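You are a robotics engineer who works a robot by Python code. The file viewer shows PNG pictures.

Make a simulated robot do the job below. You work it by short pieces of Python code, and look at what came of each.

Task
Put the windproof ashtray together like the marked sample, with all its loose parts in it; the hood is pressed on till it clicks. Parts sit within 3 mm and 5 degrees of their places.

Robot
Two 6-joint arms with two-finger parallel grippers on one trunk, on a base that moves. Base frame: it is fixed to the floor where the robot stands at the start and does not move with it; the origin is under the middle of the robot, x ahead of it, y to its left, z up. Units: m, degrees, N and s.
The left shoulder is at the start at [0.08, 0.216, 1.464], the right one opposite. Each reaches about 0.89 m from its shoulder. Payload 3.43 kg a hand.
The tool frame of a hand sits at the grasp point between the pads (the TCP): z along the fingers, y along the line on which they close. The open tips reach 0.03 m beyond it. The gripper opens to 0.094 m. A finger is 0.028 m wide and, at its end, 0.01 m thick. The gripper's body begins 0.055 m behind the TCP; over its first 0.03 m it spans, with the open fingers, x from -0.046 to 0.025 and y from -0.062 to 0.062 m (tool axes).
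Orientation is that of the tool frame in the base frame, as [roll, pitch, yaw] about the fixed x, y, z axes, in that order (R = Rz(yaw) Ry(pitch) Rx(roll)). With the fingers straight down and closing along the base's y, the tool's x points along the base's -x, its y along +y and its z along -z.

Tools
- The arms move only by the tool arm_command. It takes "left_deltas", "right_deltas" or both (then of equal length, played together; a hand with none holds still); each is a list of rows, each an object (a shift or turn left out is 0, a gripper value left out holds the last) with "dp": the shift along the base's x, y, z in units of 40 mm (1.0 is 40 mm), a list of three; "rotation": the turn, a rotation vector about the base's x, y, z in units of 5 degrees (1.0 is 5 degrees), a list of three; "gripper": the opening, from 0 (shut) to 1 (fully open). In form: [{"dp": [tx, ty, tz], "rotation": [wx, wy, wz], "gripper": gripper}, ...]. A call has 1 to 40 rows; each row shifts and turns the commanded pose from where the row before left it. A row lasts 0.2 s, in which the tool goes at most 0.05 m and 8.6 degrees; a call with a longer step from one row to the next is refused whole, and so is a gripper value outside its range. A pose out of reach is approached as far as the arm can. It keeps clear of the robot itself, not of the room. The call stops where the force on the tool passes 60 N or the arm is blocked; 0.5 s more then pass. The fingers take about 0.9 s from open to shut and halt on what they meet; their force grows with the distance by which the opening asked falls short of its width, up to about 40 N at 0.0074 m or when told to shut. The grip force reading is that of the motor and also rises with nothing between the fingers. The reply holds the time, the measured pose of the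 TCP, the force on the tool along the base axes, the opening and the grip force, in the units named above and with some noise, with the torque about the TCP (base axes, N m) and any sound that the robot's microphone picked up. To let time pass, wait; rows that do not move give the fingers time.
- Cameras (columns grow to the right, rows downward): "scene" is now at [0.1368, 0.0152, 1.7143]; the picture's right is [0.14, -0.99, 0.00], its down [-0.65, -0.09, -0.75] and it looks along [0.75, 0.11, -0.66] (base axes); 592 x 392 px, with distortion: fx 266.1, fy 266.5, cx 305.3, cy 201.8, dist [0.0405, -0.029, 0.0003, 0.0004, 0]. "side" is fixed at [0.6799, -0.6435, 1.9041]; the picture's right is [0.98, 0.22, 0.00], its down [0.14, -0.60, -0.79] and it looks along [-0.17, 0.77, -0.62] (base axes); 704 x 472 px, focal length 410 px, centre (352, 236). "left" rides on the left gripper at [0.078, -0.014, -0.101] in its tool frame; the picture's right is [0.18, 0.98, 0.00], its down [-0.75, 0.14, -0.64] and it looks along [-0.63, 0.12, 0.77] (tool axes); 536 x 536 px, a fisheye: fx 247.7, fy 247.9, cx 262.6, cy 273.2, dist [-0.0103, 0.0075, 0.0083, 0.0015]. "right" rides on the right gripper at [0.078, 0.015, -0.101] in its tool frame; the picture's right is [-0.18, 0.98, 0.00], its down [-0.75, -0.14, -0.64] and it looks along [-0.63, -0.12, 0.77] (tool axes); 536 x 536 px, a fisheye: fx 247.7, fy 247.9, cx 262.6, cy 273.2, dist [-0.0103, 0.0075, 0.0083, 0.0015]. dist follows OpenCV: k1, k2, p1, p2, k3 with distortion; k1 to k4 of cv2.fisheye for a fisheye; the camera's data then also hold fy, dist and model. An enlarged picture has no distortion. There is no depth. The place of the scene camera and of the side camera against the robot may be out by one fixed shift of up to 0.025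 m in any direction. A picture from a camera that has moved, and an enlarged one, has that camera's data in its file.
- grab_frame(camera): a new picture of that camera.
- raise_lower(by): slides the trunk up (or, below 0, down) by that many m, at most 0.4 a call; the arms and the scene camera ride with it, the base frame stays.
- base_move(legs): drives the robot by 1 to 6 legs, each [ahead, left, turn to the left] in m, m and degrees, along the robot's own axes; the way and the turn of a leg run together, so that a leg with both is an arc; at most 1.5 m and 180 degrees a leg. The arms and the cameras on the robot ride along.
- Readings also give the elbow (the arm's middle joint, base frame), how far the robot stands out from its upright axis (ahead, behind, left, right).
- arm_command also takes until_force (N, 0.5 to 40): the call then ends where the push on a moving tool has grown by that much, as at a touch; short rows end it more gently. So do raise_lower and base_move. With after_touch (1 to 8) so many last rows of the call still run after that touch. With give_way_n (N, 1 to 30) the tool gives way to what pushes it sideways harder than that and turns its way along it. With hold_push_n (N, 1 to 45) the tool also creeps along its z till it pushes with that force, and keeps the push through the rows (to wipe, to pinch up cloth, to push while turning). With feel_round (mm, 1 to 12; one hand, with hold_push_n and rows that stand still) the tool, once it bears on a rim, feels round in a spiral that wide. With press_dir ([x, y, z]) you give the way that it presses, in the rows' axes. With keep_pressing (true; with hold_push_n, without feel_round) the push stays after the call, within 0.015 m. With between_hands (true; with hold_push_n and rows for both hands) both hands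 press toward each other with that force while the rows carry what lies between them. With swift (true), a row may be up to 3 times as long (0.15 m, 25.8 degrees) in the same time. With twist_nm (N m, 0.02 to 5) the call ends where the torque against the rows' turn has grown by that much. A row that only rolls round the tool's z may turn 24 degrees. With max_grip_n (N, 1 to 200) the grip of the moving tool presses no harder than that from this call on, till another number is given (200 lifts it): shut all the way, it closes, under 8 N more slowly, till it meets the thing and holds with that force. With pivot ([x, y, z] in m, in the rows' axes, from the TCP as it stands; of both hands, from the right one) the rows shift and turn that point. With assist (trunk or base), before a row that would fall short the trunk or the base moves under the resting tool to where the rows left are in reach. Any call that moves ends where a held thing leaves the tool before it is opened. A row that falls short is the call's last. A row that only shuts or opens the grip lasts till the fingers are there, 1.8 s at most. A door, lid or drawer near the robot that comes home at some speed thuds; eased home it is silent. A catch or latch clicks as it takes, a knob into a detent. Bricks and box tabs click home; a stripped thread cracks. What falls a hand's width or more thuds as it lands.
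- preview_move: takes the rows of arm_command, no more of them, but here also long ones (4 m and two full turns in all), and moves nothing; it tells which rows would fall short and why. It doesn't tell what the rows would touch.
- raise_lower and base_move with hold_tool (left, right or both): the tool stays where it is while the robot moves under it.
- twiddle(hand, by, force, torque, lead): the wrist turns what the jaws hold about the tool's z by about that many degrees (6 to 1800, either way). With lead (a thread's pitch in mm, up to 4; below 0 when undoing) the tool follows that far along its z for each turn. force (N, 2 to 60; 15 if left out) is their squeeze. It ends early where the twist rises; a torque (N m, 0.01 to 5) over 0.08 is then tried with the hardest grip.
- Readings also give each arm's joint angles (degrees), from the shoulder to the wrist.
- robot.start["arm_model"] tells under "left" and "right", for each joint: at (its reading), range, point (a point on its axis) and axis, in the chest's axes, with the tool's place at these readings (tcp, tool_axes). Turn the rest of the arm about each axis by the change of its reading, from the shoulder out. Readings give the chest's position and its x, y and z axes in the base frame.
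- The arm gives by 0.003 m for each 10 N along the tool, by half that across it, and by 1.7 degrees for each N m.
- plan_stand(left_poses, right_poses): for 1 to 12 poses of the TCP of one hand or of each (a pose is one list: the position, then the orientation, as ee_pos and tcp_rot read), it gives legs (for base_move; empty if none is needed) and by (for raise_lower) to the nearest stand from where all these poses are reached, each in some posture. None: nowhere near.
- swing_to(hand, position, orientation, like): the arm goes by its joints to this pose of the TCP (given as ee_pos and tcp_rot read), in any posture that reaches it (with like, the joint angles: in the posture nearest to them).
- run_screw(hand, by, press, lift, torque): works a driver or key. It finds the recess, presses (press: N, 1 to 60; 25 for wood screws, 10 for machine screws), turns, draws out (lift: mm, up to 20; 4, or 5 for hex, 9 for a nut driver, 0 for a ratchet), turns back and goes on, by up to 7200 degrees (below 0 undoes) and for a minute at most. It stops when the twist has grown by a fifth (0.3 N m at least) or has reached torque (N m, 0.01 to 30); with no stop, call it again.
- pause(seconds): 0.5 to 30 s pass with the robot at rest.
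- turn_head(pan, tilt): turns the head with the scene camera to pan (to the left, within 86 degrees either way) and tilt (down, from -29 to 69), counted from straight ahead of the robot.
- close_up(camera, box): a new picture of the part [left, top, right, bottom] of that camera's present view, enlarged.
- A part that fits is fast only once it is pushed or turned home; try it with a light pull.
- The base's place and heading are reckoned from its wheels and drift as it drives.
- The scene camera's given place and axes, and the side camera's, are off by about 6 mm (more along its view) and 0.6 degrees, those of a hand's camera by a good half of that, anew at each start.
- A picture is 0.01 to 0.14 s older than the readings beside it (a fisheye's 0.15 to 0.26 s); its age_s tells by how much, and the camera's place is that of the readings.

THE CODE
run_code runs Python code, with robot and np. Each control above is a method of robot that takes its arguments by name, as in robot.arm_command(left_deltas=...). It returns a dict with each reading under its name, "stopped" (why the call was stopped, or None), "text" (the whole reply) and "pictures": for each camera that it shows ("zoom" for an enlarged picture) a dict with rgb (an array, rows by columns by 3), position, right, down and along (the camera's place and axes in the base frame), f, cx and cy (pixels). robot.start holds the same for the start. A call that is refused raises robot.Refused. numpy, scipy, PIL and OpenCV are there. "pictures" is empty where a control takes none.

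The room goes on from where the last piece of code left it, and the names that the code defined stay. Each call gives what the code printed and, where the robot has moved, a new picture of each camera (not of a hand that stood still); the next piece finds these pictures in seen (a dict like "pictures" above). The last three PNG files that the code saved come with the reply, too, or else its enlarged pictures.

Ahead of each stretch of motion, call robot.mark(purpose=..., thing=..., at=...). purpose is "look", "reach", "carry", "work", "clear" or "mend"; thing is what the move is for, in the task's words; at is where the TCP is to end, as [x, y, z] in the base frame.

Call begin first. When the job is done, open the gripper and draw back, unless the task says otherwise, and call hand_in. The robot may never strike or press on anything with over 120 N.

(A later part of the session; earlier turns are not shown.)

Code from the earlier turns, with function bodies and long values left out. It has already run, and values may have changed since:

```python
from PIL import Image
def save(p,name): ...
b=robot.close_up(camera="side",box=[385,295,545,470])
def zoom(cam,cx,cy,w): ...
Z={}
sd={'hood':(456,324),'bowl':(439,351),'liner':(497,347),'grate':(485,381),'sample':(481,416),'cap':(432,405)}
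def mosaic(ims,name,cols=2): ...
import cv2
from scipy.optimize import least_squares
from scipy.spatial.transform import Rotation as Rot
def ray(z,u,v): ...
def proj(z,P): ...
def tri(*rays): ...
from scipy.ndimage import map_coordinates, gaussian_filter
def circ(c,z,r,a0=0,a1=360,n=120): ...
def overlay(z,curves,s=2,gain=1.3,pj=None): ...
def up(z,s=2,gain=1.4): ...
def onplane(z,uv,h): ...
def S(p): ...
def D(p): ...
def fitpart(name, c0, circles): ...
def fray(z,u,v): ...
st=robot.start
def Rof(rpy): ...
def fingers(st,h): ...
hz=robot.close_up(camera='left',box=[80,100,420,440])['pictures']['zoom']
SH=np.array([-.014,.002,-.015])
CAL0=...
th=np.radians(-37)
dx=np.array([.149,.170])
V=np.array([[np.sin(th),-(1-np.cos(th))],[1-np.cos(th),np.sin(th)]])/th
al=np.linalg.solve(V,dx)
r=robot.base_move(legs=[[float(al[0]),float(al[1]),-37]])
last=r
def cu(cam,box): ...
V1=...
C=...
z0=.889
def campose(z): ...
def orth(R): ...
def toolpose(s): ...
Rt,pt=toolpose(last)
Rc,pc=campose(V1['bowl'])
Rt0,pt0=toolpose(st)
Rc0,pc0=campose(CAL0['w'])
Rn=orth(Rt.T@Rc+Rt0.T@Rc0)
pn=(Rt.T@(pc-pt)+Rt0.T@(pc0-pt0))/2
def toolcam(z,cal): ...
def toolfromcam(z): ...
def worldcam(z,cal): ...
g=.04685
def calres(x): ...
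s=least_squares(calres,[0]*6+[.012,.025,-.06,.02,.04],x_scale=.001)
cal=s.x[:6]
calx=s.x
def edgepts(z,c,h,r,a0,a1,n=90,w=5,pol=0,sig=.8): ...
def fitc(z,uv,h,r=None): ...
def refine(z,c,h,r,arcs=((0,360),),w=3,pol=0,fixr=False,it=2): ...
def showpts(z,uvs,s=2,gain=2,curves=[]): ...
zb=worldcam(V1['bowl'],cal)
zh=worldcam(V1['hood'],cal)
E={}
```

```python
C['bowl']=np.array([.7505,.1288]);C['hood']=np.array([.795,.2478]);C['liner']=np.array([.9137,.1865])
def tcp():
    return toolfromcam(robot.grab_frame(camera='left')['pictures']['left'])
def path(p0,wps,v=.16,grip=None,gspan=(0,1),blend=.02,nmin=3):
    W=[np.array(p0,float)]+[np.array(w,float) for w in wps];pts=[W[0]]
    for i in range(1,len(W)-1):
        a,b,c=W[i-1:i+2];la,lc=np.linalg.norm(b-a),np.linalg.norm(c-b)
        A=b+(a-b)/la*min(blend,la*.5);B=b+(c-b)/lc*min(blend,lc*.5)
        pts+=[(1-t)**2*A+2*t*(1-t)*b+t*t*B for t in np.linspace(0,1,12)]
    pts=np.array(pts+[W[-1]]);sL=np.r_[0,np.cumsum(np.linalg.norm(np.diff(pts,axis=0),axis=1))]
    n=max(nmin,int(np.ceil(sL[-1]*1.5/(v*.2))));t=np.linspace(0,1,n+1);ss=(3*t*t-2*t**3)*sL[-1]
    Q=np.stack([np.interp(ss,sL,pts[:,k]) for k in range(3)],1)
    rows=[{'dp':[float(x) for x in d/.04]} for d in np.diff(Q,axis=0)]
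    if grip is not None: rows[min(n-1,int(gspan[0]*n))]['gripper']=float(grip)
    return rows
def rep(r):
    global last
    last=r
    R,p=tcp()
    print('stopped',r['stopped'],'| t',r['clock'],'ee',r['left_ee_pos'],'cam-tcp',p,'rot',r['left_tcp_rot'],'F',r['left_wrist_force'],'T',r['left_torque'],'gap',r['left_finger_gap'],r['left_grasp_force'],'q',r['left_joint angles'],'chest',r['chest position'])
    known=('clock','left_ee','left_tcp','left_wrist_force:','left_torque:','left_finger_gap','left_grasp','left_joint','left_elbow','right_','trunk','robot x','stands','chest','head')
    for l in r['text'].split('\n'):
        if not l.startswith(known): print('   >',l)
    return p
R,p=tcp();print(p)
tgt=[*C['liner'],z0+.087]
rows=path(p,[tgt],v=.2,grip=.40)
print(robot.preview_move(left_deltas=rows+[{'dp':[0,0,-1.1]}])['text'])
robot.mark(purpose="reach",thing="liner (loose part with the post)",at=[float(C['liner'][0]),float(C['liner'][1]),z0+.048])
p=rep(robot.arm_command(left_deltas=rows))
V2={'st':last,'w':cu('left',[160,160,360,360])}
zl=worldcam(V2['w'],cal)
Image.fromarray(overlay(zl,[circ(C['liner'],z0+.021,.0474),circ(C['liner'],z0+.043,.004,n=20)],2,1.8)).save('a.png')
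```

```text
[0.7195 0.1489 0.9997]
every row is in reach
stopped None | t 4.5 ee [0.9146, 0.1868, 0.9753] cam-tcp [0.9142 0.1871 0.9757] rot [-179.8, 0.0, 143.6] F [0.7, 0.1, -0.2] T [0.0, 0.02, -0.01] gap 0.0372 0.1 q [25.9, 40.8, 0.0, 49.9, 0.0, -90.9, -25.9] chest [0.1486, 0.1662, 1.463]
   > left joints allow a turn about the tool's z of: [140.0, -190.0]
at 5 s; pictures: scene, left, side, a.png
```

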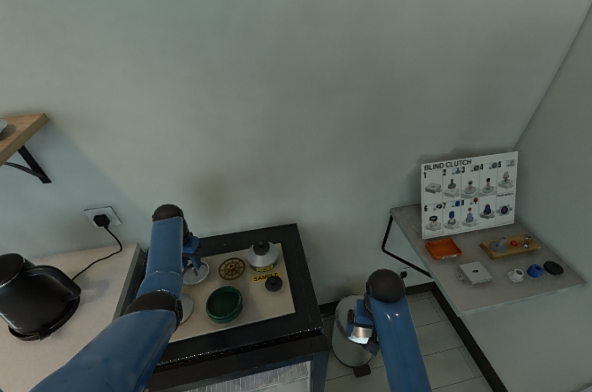

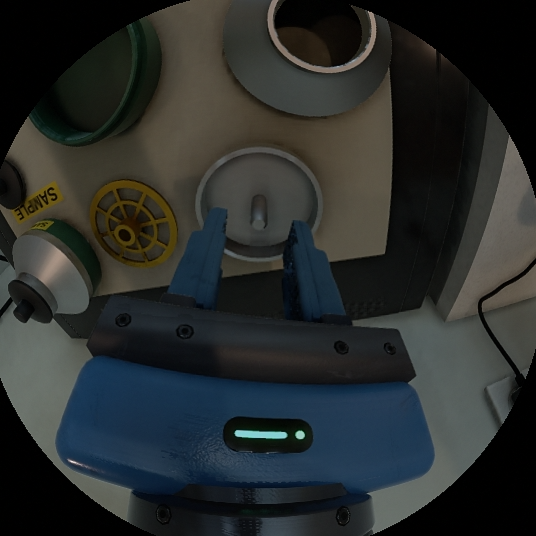

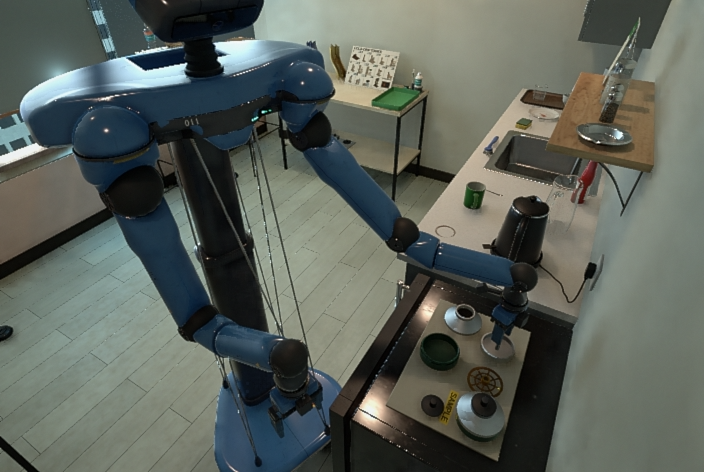

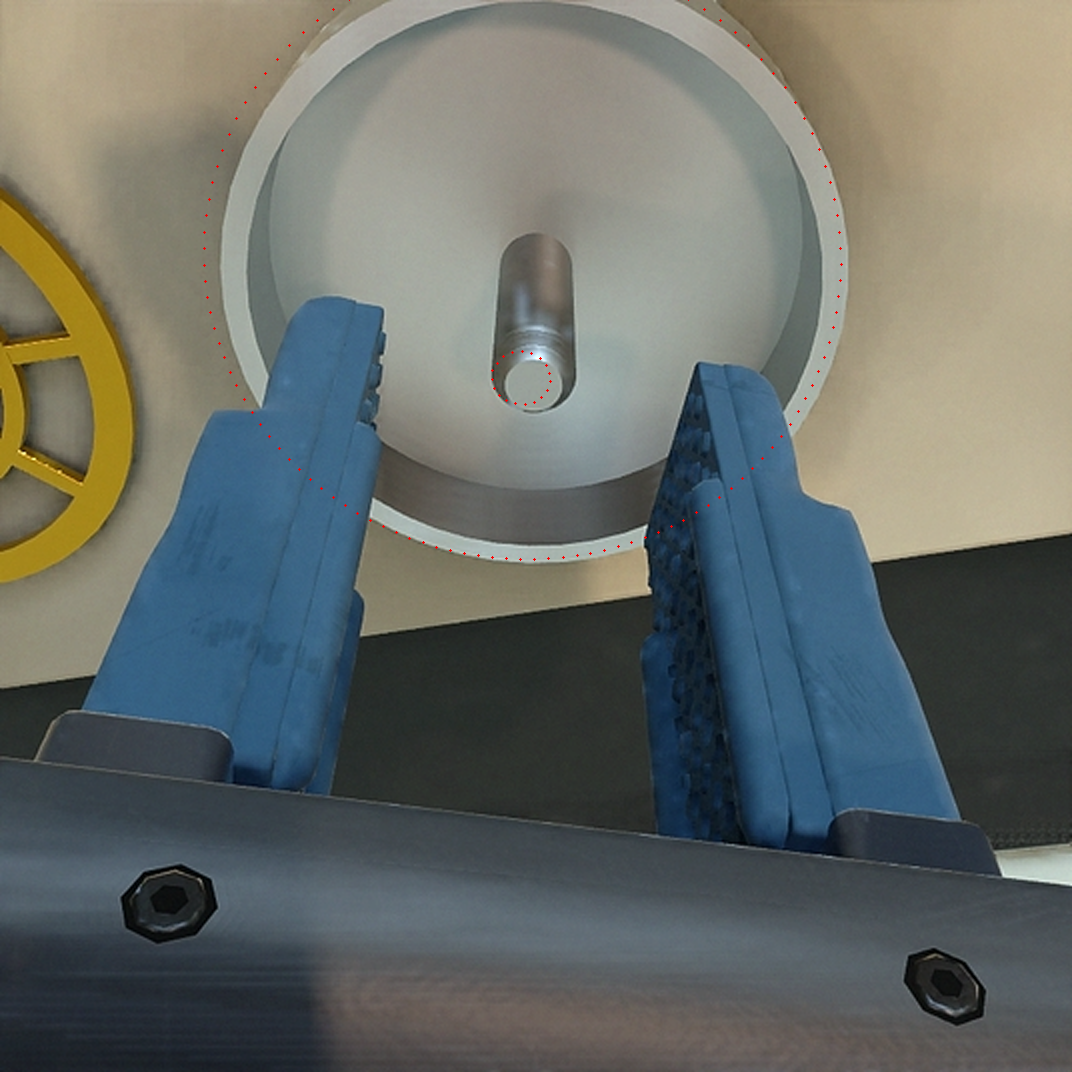

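```python
zz=zoom('side',*sd['hood'],90)
mosaic([Z['side','hood']['rgb'],zz['rgb']],'b.png')
V2['liner']=cu('left',[188,132,332,276]);V2['grate']=cu('left',[80,170,190,280]);V2['hood']=cu('left',[215,0,400,185])
zl=worldcam(V2['liner'],cal)
Image.fromarray(overlay(zl,[circ(C['liner'],z0+.021,.0474)],2,1.8)).save('a.png')
Image.fromarray(overlay(worldcam(V2['hood'],cal),[circ(C['hood'],z0+.045,.0286),circ(C['hood'],z0+.009,.0563)],2,1.8)).save('c.png')
```

```text
at 5 s; pictures: b.png, a.png, c.png
```

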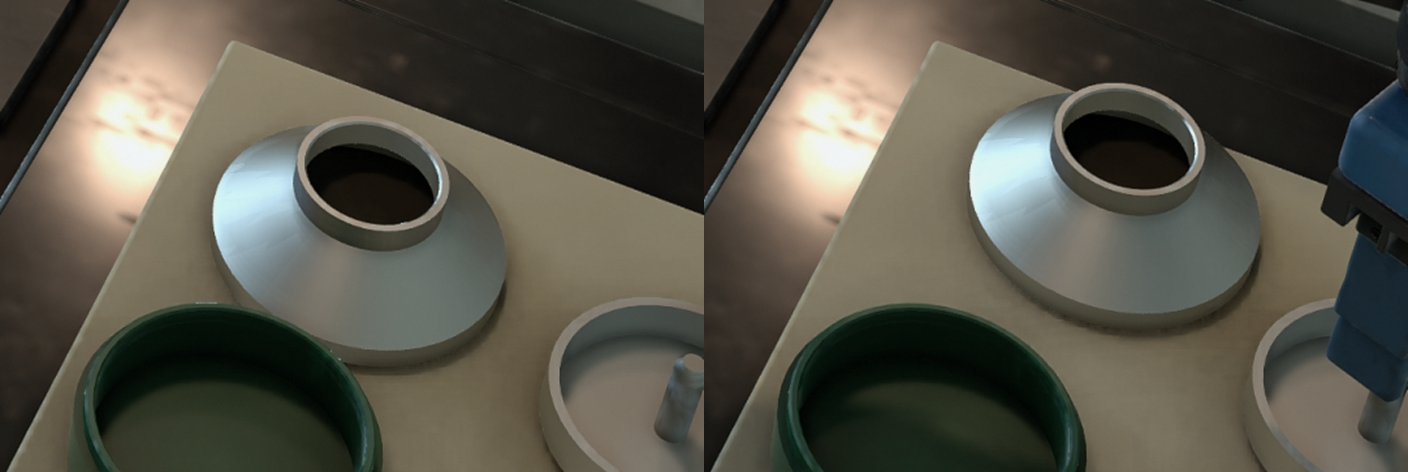

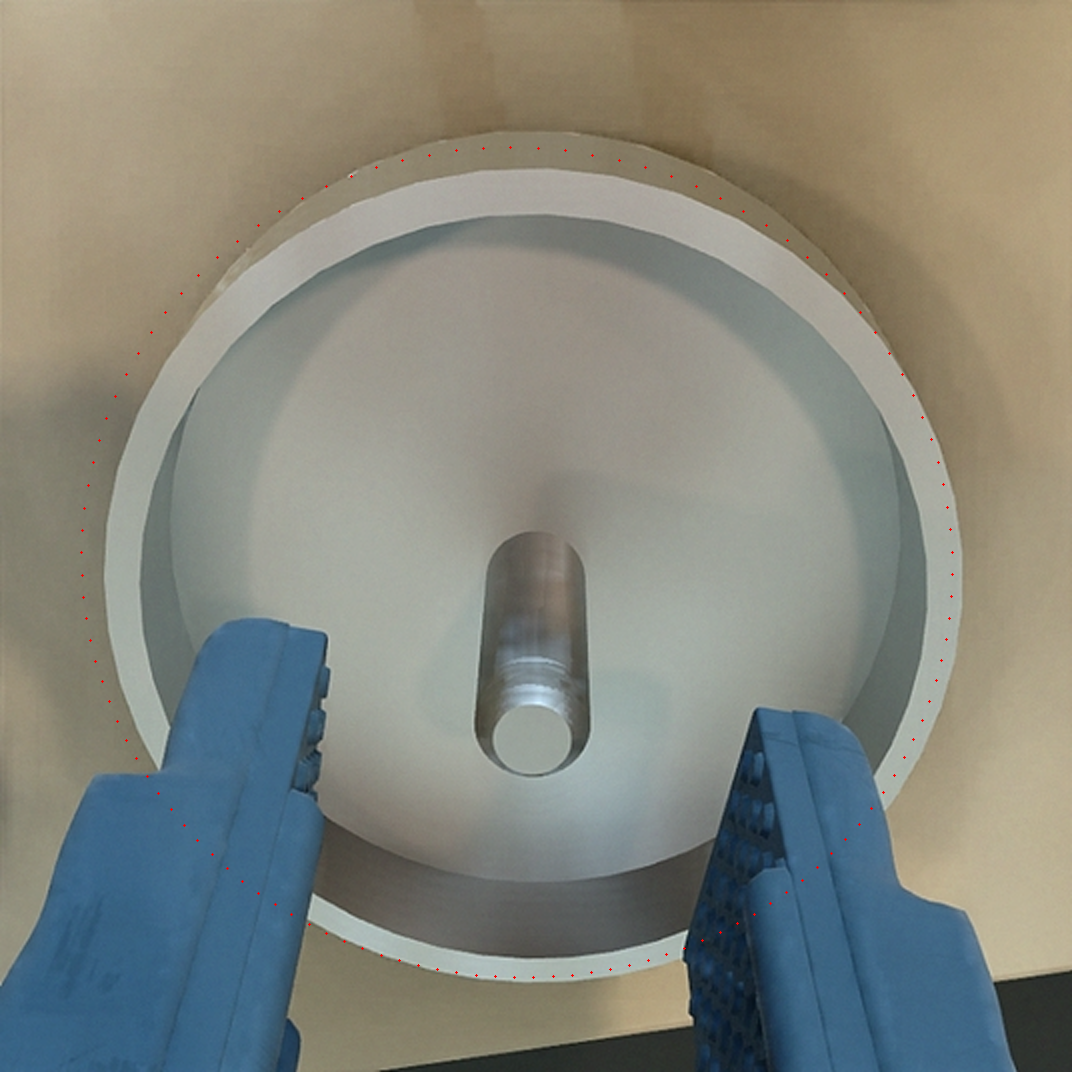

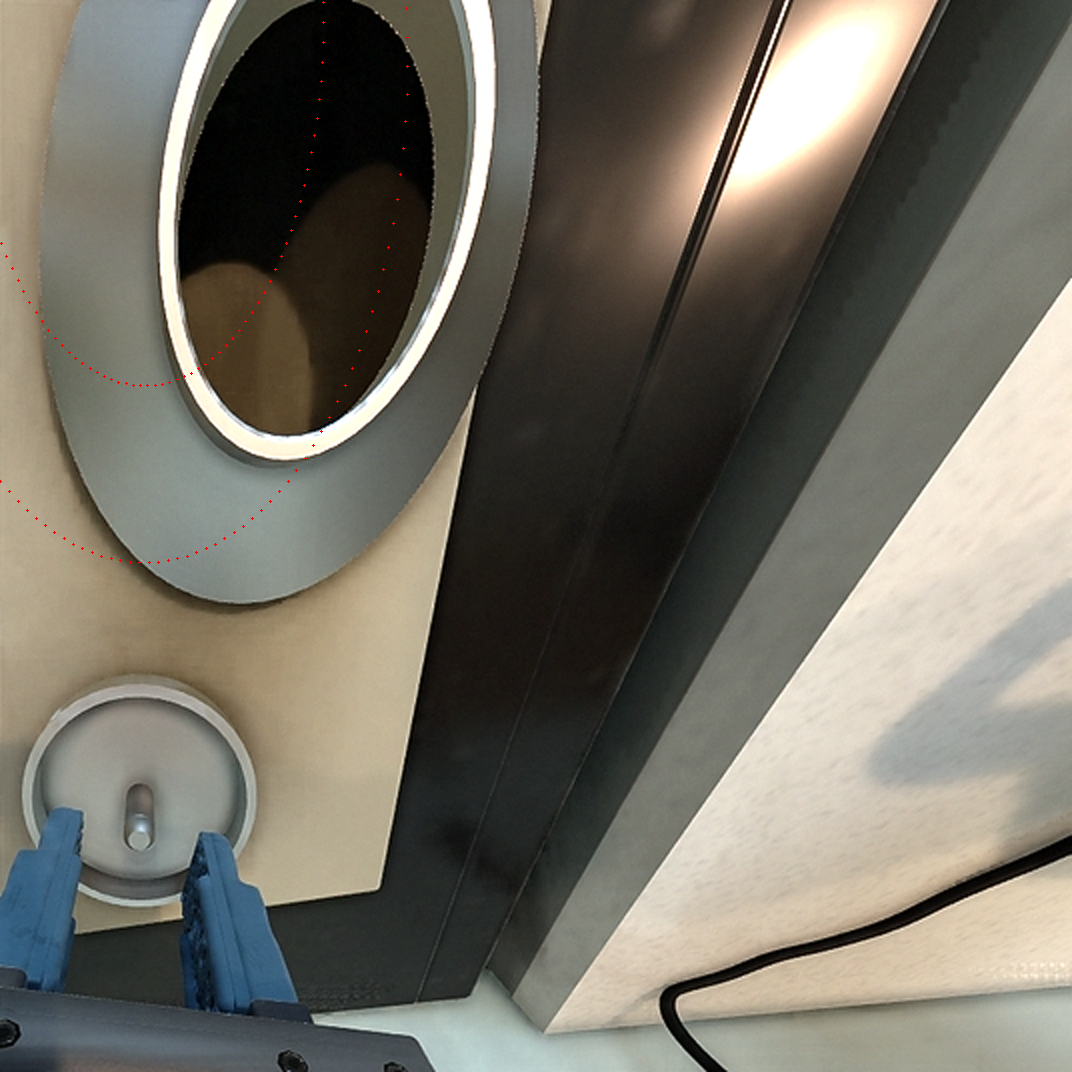

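```python
zb2=cu('side',[385,295,545,470])
mosaic([zb2['rgb'],np.clip(np.abs(zb2['rgb'].astype(int)-b['pictures']['zoom']['rgb'])*3,0,255).astype(np.uint8)],'a.png')
for nm,z,pp,h,arcs in [('liner rim out',zl,[(105,570),(535,169),(962,580),(530,982)],z0+.021,((20,260),(-65,-15))),
  ('liner rim in',zl,[(140,570),(535,215),(927,580),(530,958)],z0+.021,((20,260),(-65,-15))),
  ('liner floor',zl,[(171,520),(900,520),(530,882)],z0+.004,((20,70),(215,250),(-75,-15))),
  ('post top',zl,[(493,738),(571,738),(532,704),(532,773)],z0+.043,((0,360),))]:
    c,r_,e=fitc(z,S(pp),h);c,r_,e,uv=refine(z,c,h,r_,arcs,2.5);E[nm]=uv;print(nm,c,round(r_,4),round(e,5),len(uv))
zt=toolcam(V2['liner'],cal);print('pad corners',onplane(zt,S([(327,631),(757,708),(684,958)]),.03))
print('hood',fitc(worldcam(V2['hood'],cal),S([(41,250),(240,603),(538,100),(90,500),(440,470)]),z0+.009),fitc(worldcam(V2['hood'],cal),S([(160,230),(285,460),(496,100)]),z0+.045))
print('hood side',onplane(zz,[(426,139),(373,174)],.9494))
zg=worldcam(V2['grate'],cal);C['grate']=np.array([.8805,.069])
Image.fromarray(overlay(zg,[circ(C['grate'],z0+.003,.0475),circ(C['grate'],z0+.0155,.011,n=40)],2,1.8)).save('b.png')
V2['side']=zoom('side',500,335,90);V2['scene']=zoom('scene',195,265,64)
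mosaic([up(V2['side'],1),up(V2['scene'],1)],'c.png')
print(Rot.from_matrix(toolfromcam(V2['liner'])[0]).as_euler('xyz',degrees=True))
```

```text
liner rim out [0.9156 0.1875] 0.0469 4e-05 91
liner rim in [0.9155 0.1875] 0.0431 4e-05 91
liner floor [0.9152 0.1877] 0.043 4e-05 42
post top [0.9155 0.1875] 0.004 3e-05 113
pad corners [[ 0.0136 -0.0192  0.03  ]
 [ 0.0133  0.0192  0.03  ]
 [-0.0149  0.0193  0.03  ]]
hood (array([0.8198, 0.2714]), np.float64(0.05661452113402593), np.float64(7.183063920251226e-05)) (array([0.8182, 0.2716]), np.float64(0.028541487563316474), np.float64(1.0200174038743626e-14))
hood side [[0.8318 0.259  0.9494]
 [0.8119 0.2362 0.9494]]
[-179.9283   -0.173   143.6809]
at 5 s; pictures: a.png, b.png, c.png
```

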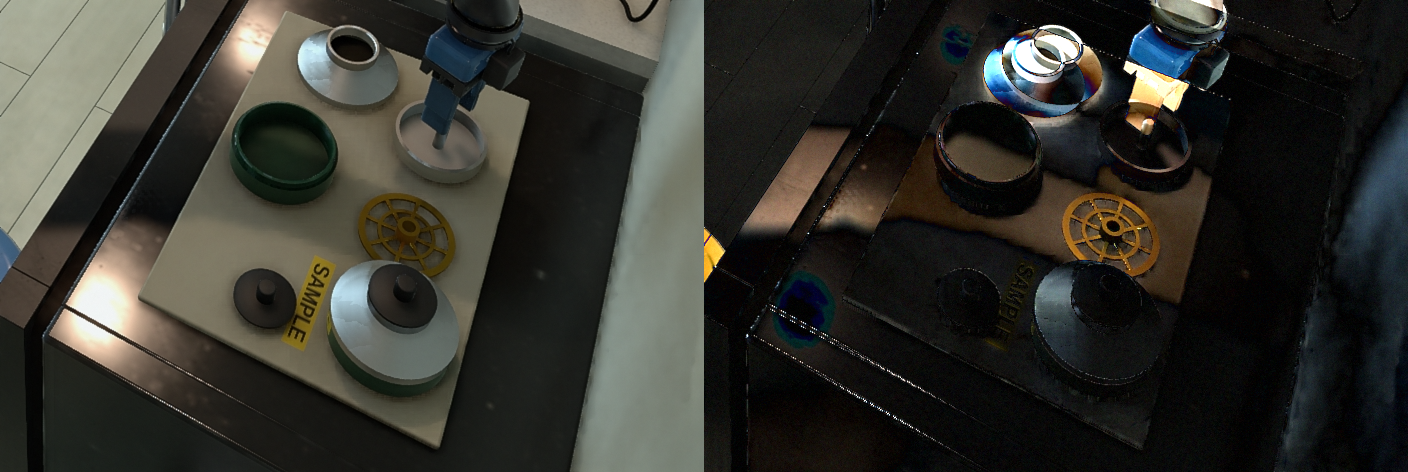

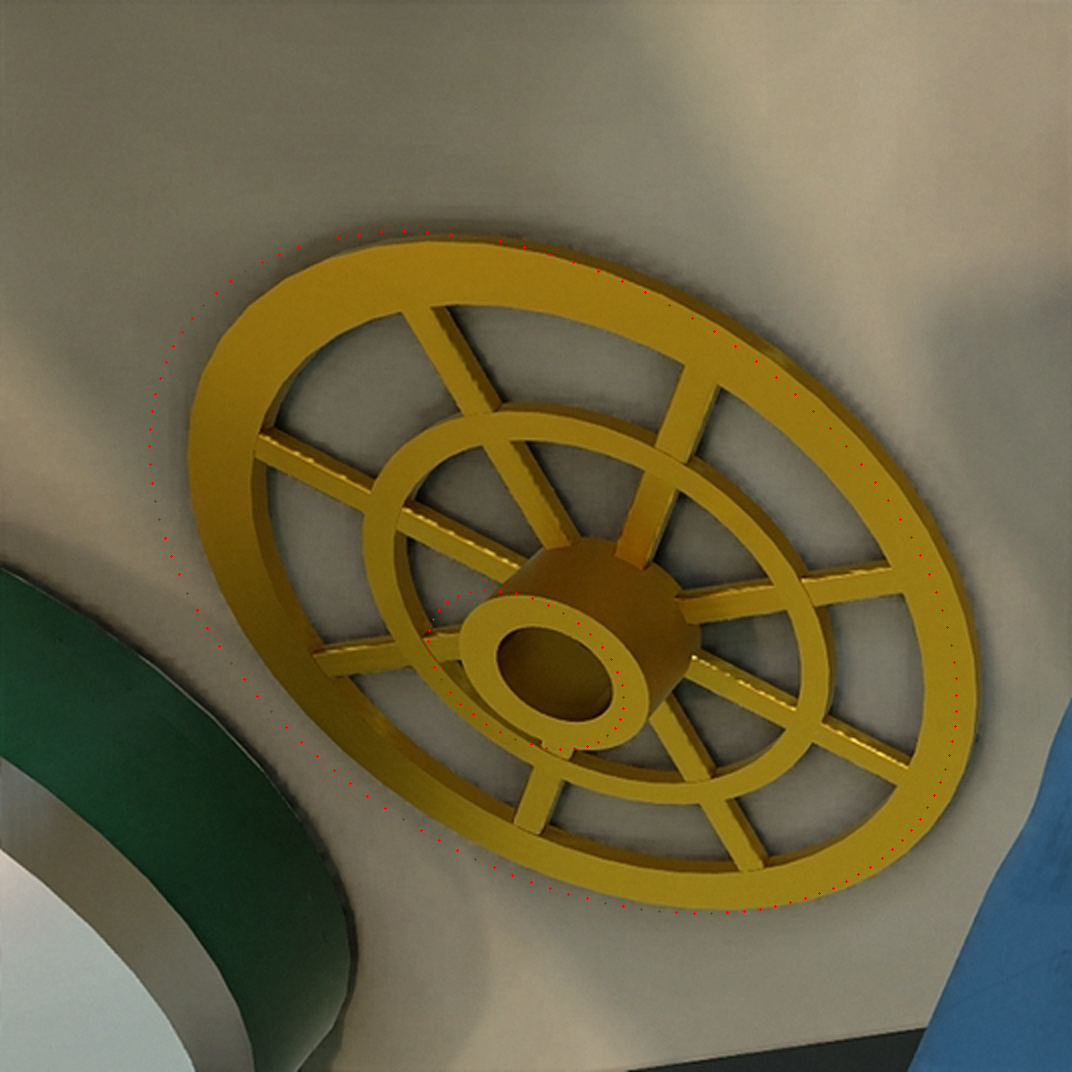

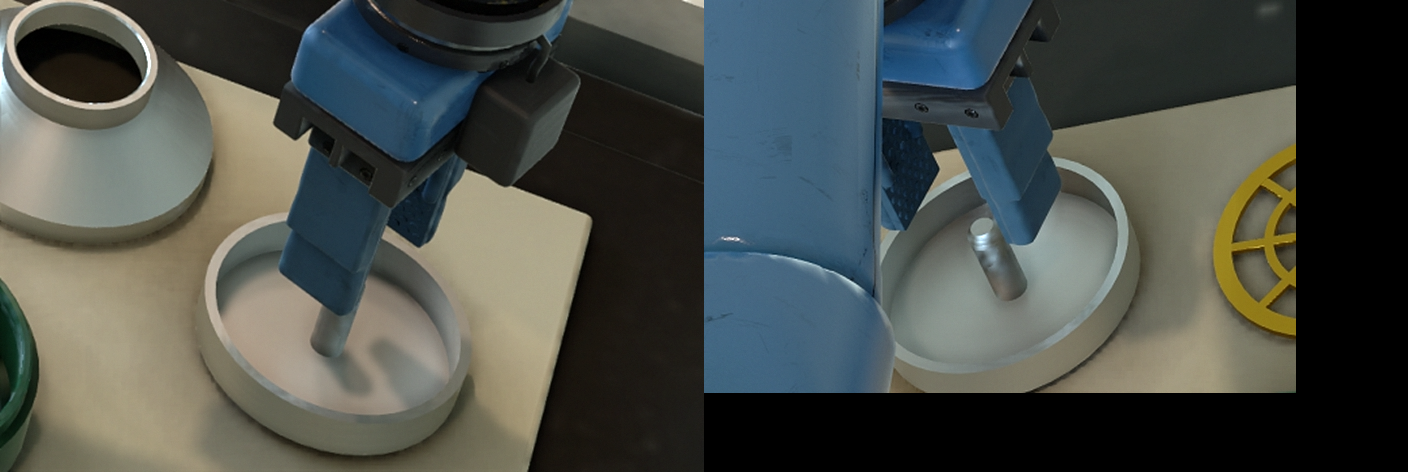

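```python
def calres(x):
    w,sx,sz,y1,y2,e=x[6:12];g=.04685+e;g2=.0187+e
    o=[(V1['bowl'],S((57,398)),(w,-g,.03)),(V1['bowl'],S((67,662)),(-w,-g,.03)),(V1['bowl'],S((1000,803)),(-w,g,.03)),(V1['hood'],S((111,708)),(w,g,.03)),(V1['hood'],S((27,897)),(-w,g,.03)),
    (V2['liner'],S((327,631)),(w,-g2,.03)),(V2['liner'],S((757,708)),(w,g2,.03)),
    (CAL0['w'],S((268,660)),(sx,-y2,sz)),(CAL0['w'],S((425,677)),(sx,-y1,sz)),(CAL0['w'],S((765,713)),(sx,y1,sz)),(CAL0['w'],S((890,726)),(sx,y2,sz))]
    out=[(proj(toolcam(z,x),np.array(P))[0]-uv)/.7 for z,uv,P in o]
    return np.r_[np.concatenate(out),x[:3]/.003,x[3:6]/np.radians(.3),(sx-.025)/.01,(w-.014)/.0005]
s=least_squares(calres,list(calx)+[.0005],x_scale=.001);cal=s.x[:6]
print(s.x[:3],np.degrees(s.x[3:6]),s.x[6:],s.fun.round(1))
zb=worldcam(V1['bowl'],cal);zh=worldcam(V1['hood'],cal);zl=worldcam(V2['liner'],cal);zg=worldcam(V2['grate'],cal)
for nm,z,h in [('bowl rim in',zb,.034),('bowl step',zb,.027),('bowl floor',zb,.005),('bowl floor',zb,.008),('neck out',zh,.045),('skirt top',zh,.009),('liner rim out',zl,.021),('liner rim in',zl,.021),('post top',zl,.043)]:
    print(nm,fitc(z,E[nm],z0+h))
for nm,pp,h in [('hub out',[(460,650),(525,594),(650,695),(590,750)],z0+.0155),('hub in',[(497,660),(540,627),(613,686),(575,721)],z0+.0155),('disc',[(188,450),(440,241),(975,690),(730,909)],z0+.003)]:
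    c,r_,e=fitc(zg,S(pp),h);print(nm,refine(zg,c,h,r_,w=2)[:3])
```

```text
[-0.0005  0.0026  0.0003] [-0.1465  0.0033 -0.0113] [ 0.0136  0.0233 -0.0634  0.0219  0.0399  0.0009] [-0.1 -0.3  0.2 -0.5 -0.8 -0.1  0.1 -0.6  0.6  0.8 -0.2  1.4  0.3 -0.7
 -0.1 -0.1  0.2 -0.2  0.2  0.  -0.2  0.3 -0.2  0.9  0.1 -0.5  0.  -0.
 -0.2 -0.7]
bowl rim in (array([0.7504, 0.1288]), np.float64(0.048964865021263036), np.float64(7.721146170633006e-05))
bowl step (array([0.7506, 0.1287]), np.float64(0.055797477101642776), np.float64(2.5053773471526986e-05))
bowl floor (array([0.7517, 0.1282]), np.float64(0.049251691219680295), np.float64(6.607414935323741e-05))
bowl floor (array([0.7503, 0.129 ]), np.float64(0.04853489022826461), np.float64(6.516564627252752e-05))
neck out (array([0.7956, 0.2494]), np.float64(0.029008939178228138), np.float64(5.935510996906562e-06))
skirt top (array([0.7957, 0.2494]), np.float64(0.05703807156437931), np.float64(4.8061368695610784e-05))
liner rim out (array([0.9153, 0.1877]), np.float64(0.04763830192678439), np.float64(4.415974537587061e-05))
liner rim in (array([0.9153, 0.1877]), np.float64(0.04377429292837026), np.float64(4.156069802803419e-05))
post top (array([0.9154, 0.1876]), np.float64(0.0040305142743163975), np.float64(2.8554029237924227e-05))
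hub out (array([0.8815, 0.0702]), np.float64(0.0109367355807922), np.float64(5.008804381824959e-06))
hub in (array([0.8815, 0.0702]), np.float64(0.0066851903502582214), np.float64(4.69459335570091e-06))
disc (array([0.8814, 0.0706]), np.float64(0.047228589707282616), np.float64(4.402153140160847e-05))
at 5 s; pictures: none, as the robot has not moved
```

```python
C['liner']=np.array([.9153,.1877]);C['grate']=np.array([.8815,.070]);C['hood']=np.array([.816,.272])
def fl(v): return [round(float(x),4) for x in v]
R,p=tcp()
tgt=[*C['liner'],z0+.046]
robot.mark(purpose="reach",thing="liner (loose part with the post)",at=fl(tgt))
rows=path(p,[tgt],v=.08)+[{'gripper':0.0}]
p=rep(robot.arm_command(left_deltas=rows,max_grip_n=30))
V3={'liner':cu('left',[160,140,360,340])}
zl3=worldcam(V3['liner'],cal)
print(refine(zl3,C['liner'],z0+.021,.0476,((60,230),),4)[:3])
Image.fromarray(overlay(zl3,[circ(C['liner'],z0+.021,.0476)],2,1.8)).save('a.png')
if .007<last['left_finger_gap']<.014:
    pg=p.copy()
    tgt=[*C['bowl'],pg[2]+.043]
    robot.mark(purpose="carry",thing="liner into the ashtray's bowl",at=fl([*C['bowl'],pg[2]+.008]))
    rows=path(p,[[p[0],p[1],pg[2]+.055],[*C['bowl'],pg[2]+.055],tgt],v=.18,blend=.03)
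    p=rep(robot.arm_command(left_deltas=rows))
    V4={'h':cu('left',[160,130,360,330]),'side':zoom('side',441,343,90),'scene':zoom('scene',222,300,64)}
    Image.fromarray(overlay(worldcam(V4['h'],cal),[circ(C['bowl'],z0+.027,.0558),circ(p[:2],z0+.021+p[2]-pg[2],.0476)],2,2.2)).save('b.png')
    mosaic([up(V4['side'],2,1.8),up(V4['scene'],2,1.8)],'c.png',1)
```

```text
stopped None | t 7.3 ee [0.9156, 0.1876, 0.9337] cam-tcp [0.9145 0.1867 0.9355] rot [180.0, -0.3, 143.7] F [0.3, 0.0, 0.5] T [-0.01, 0.01, 0.02] gap 0.0108 27.6 q [26.0, 43.6, 0.0, 37.2, -0.1, -81.1, -25.9] chest [0.1485, 0.1662, 1.463]
   > left joints allow a turn about the tool's z of: [140.0, -190.0]
(array([0.9147, 0.1864]), np.float64(0.04775204855884152), np.float64(2.40253895767914e-05))
stopped None | t 10.4 ee [0.751, 0.1292, 0.9795] cam-tcp [0.75   0.1291 0.9797] rot [-179.9, -0.1, 143.6] F [0.0, 0.0, -1.6] T [-0.03, -0.02, 0.02] gap 0.0108 27.5 q [14.5, 14.6, 0.0, 93.1, 0.0, -107.8, -14.5] chest [0.149, 0.1663, 1.463]
   > left joints allow a turn about the tool's z of: [150.0, -180.0]
at 10 s; pictures: scene, left, side, a.png, b.png, c.png
```

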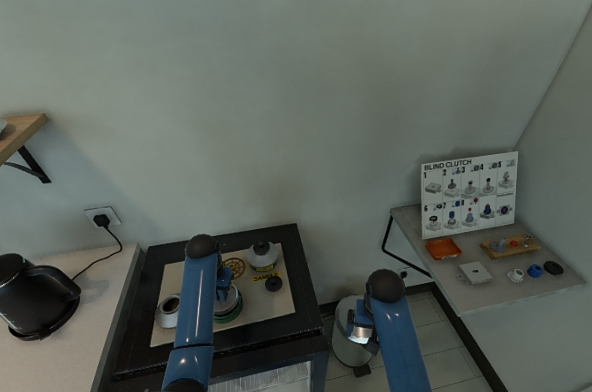

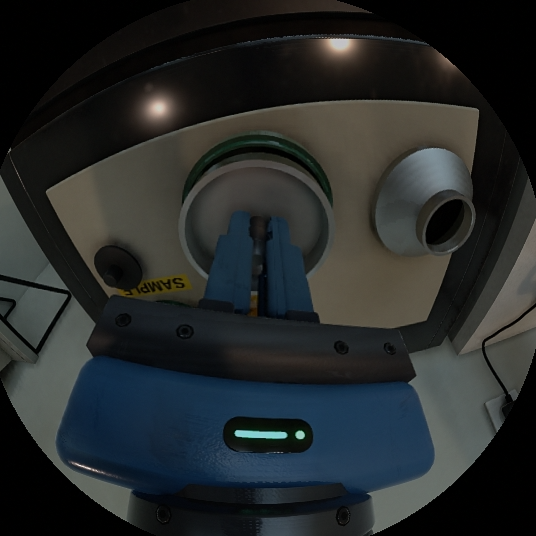

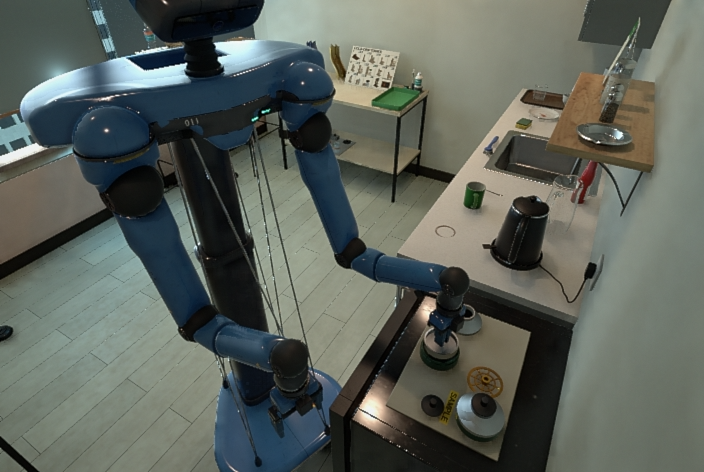

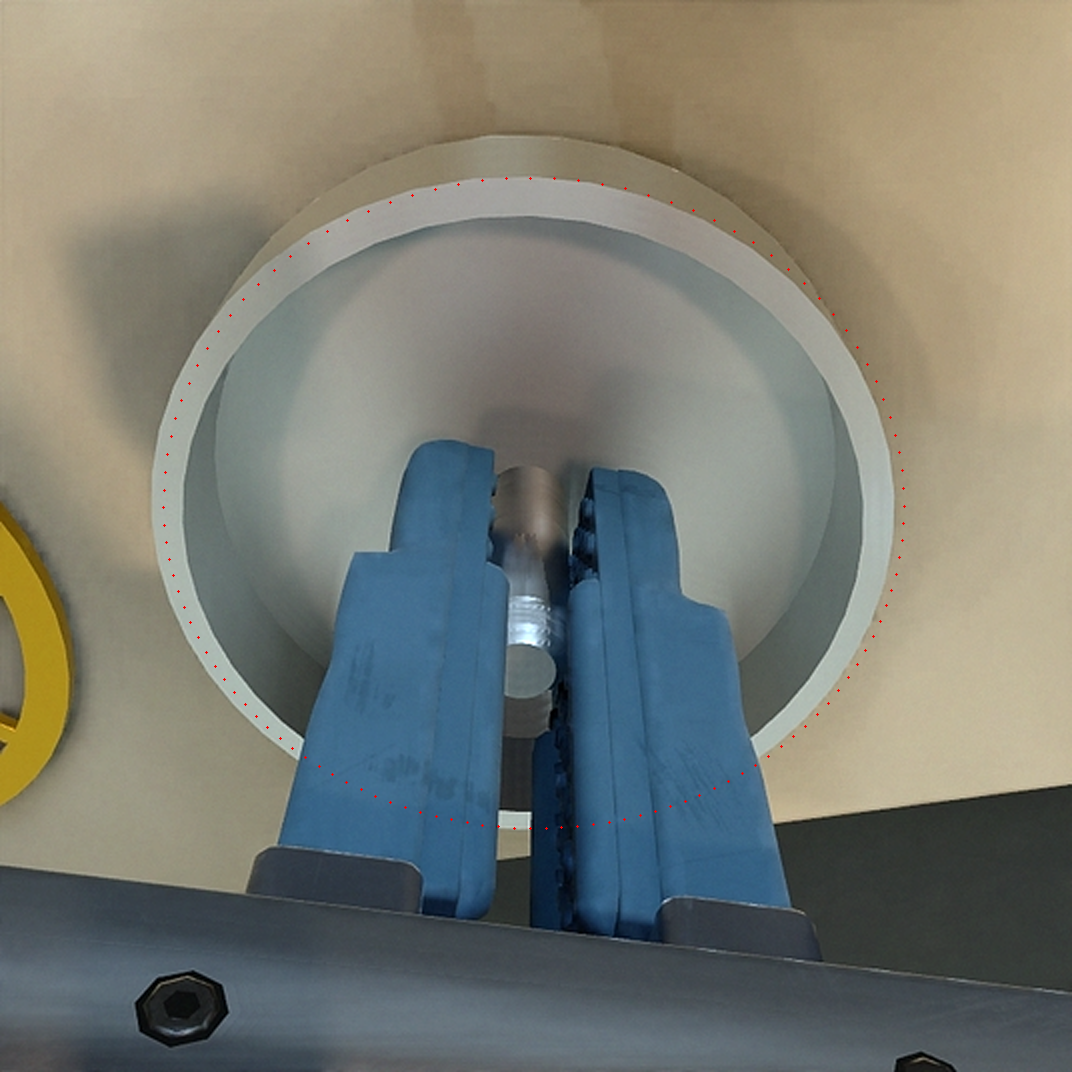

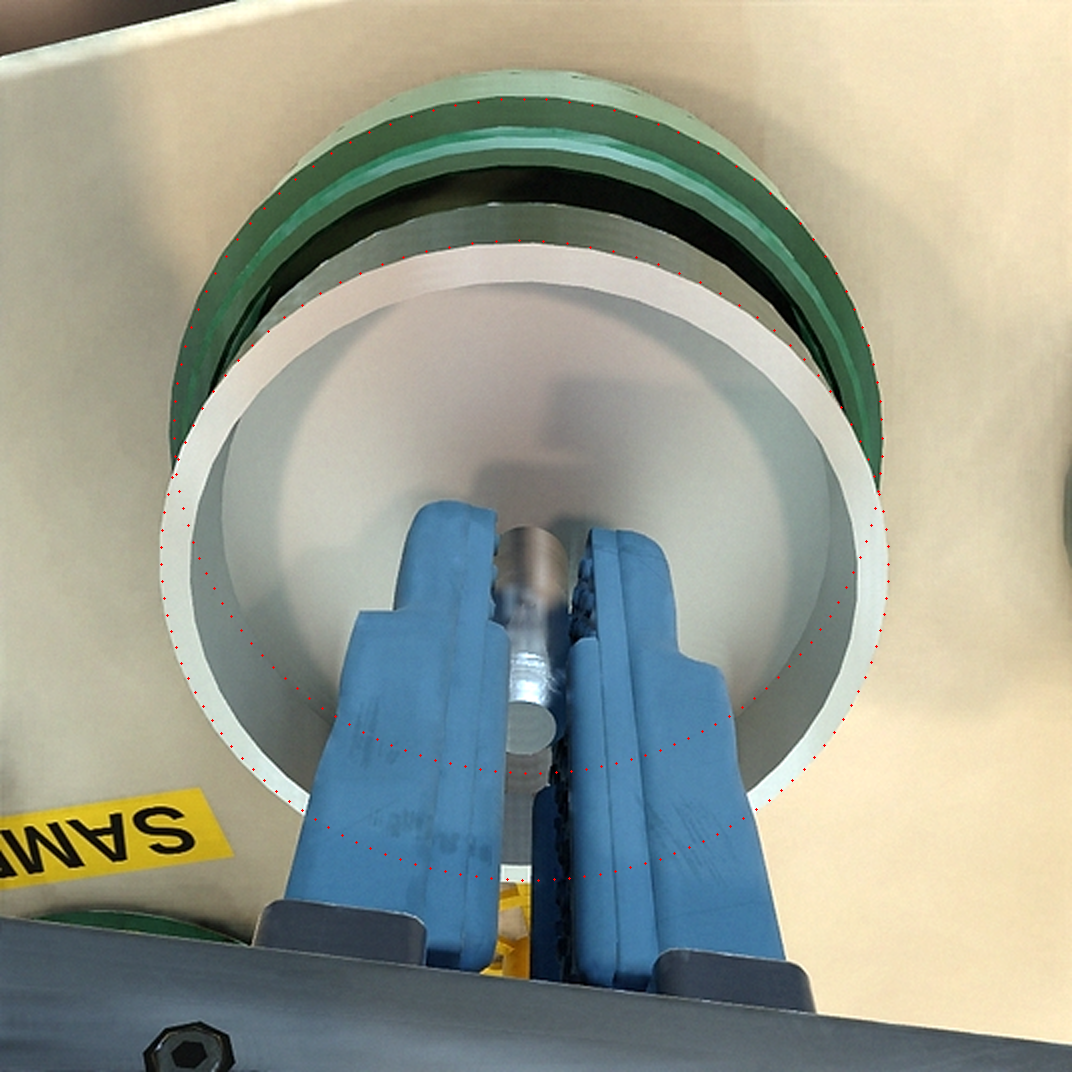

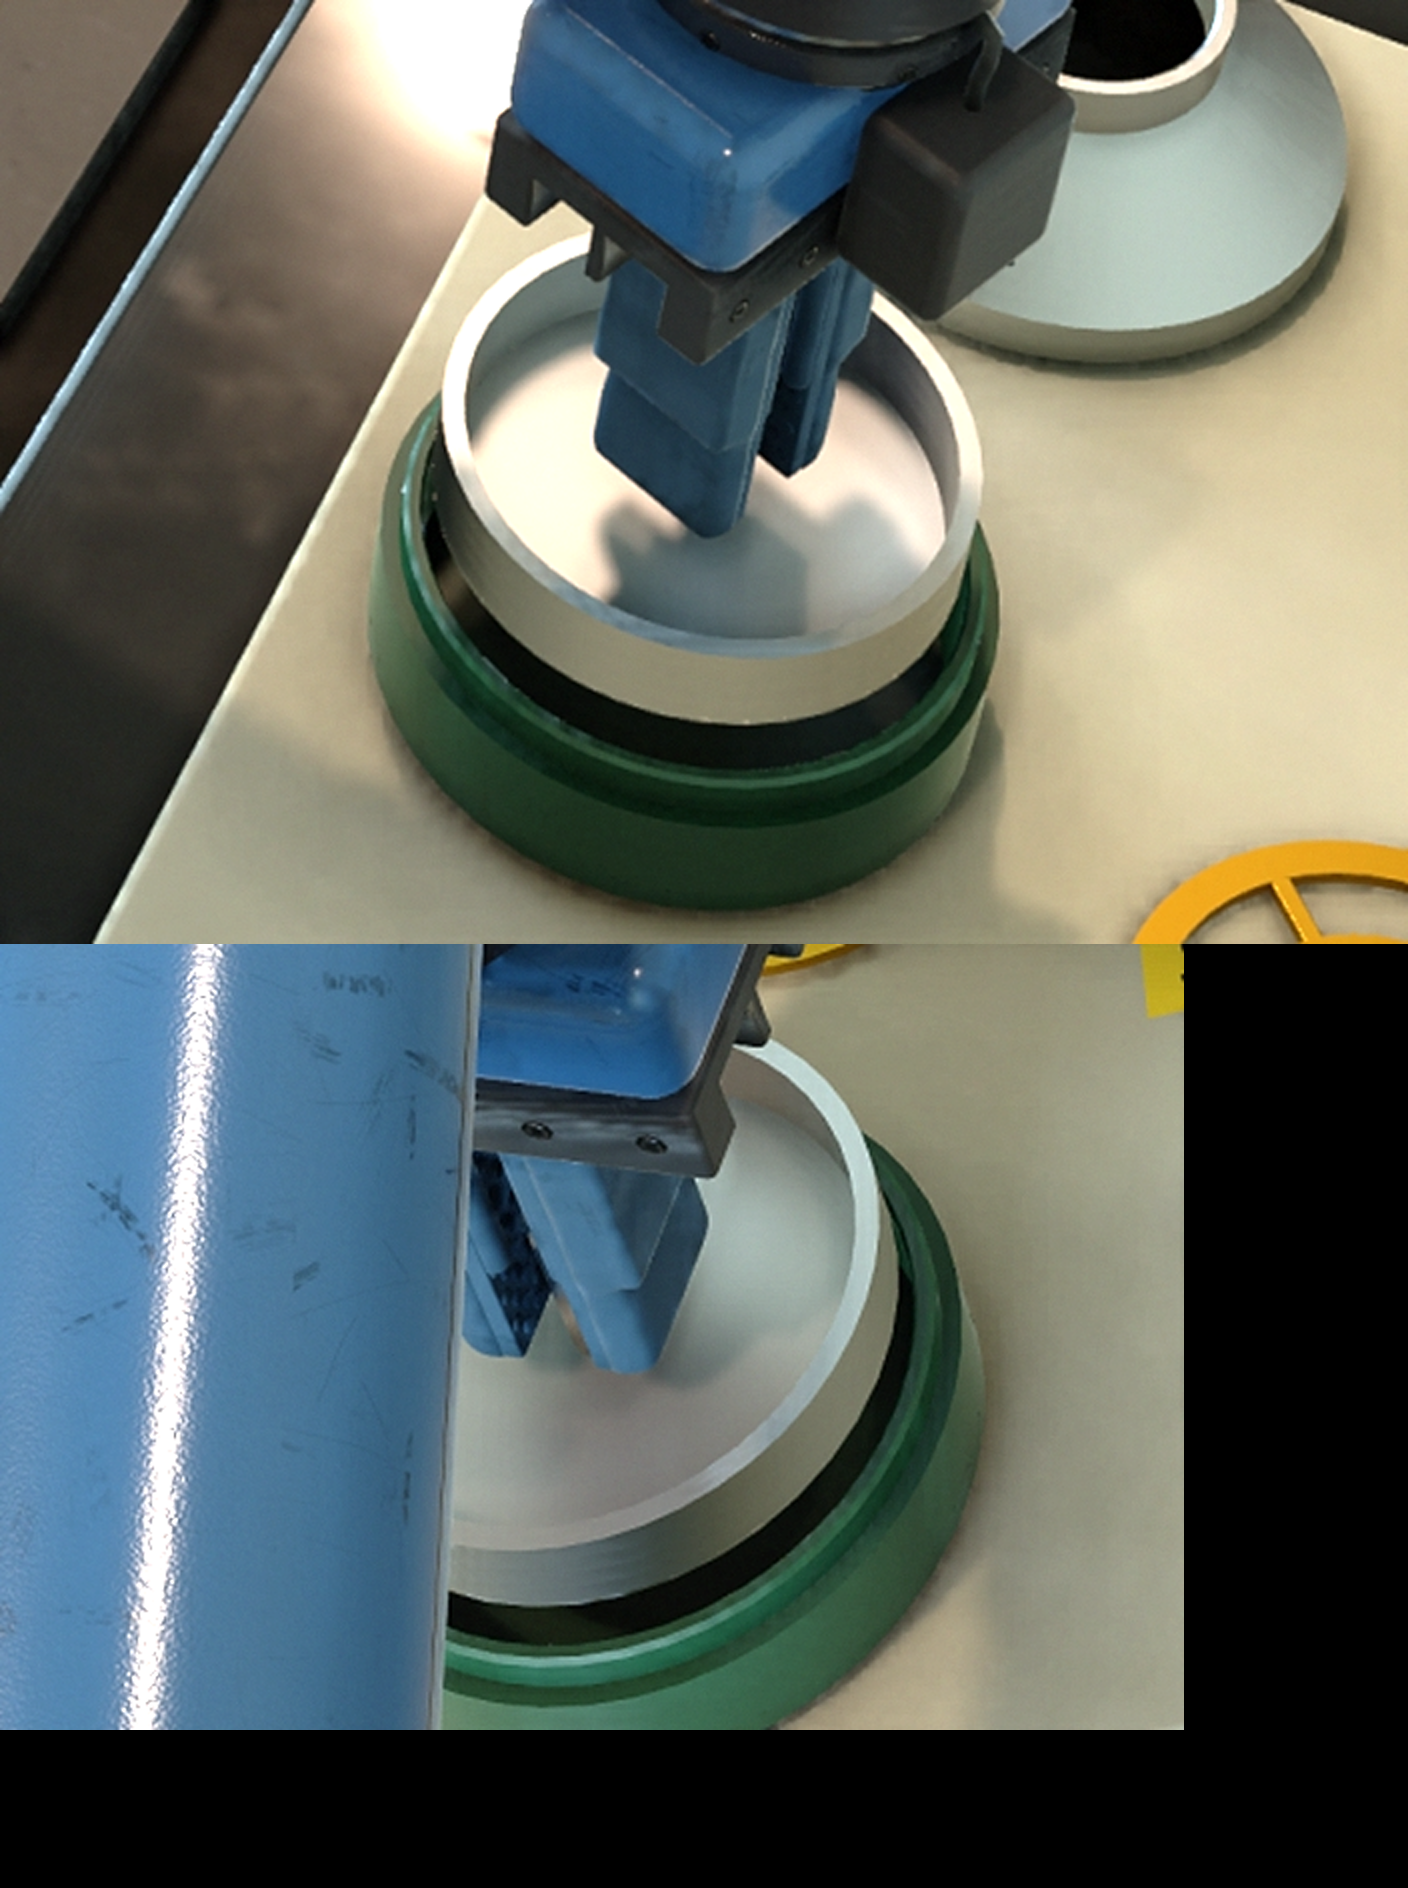

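```python
def fit3(z,uv,r,c,h):
    s=least_squares(lambda x:np.linalg.norm(onplane(z,uv,x[2])[:,:2]-x[:2],axis=1)-r,[*c,h],loss='cauchy',f_scale=.0002,x_scale=.001);return s.x
z4=worldcam(V4['h'],cal);hl=z0+.021+p[2]-pg[2]
cb,rb,e,uvb=refine(z4,C['bowl'],z0+.027,.0558,((70,235),),4);print('bowl',cb,rb,e,fit3(z4,uvb,.0558,cb,z0+.027))
cl,rl,e,uvl=refine(z4,p[:2],hl,.0476,((20,290),),3);print('liner',cl,rl,e,hl,fit3(z4,uvl,.0477,cl,hl))
print('offset hand',cb-cl)
zs=V4['side'];zm=.9043
c1,r1,e=fitc(zs,S([(443,395),(760,660),(982,485),(585,235),(540,578)]),zm+hl-z0);c1,r1,e,uv1=refine(zs,c1,zm+hl-z0,r1,((150,400),),2.5);print(c1,r1,e)
c2,r2,e=fitc(zs,S([(383,480),(740,828),(999,600),(560,772)]),zm+.027);c2,r2,e,uv2=refine(zs,c2,zm+.027,r2,((165,380),),2.5);print(c2,r2,e)
print('offset side',c2-c1)
Image.fromarray(showpts(zs,[uv1,uv2])).save('a.png')
```

```text
bowl [0.7504 0.1285] 0.05613798199364385 9.87785264116442e-06 [0.7499 0.1287 0.917 ]
liner [0.7502 0.1288] 0.04774392377155325 4.7390776928609574e-05 0.9542016538602912 [0.7502 0.1288 0.9543]
offset hand [ 0.0001 -0.0003]
[0.7638 0.1167] 0.04756660212421819 4.8048655949657626e-05
[0.7648 0.1173] 0.05556239717486224 4.32149388303639e-05
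offset side [0.0009 0.0006]
at 10 s; pictures: a.png
```

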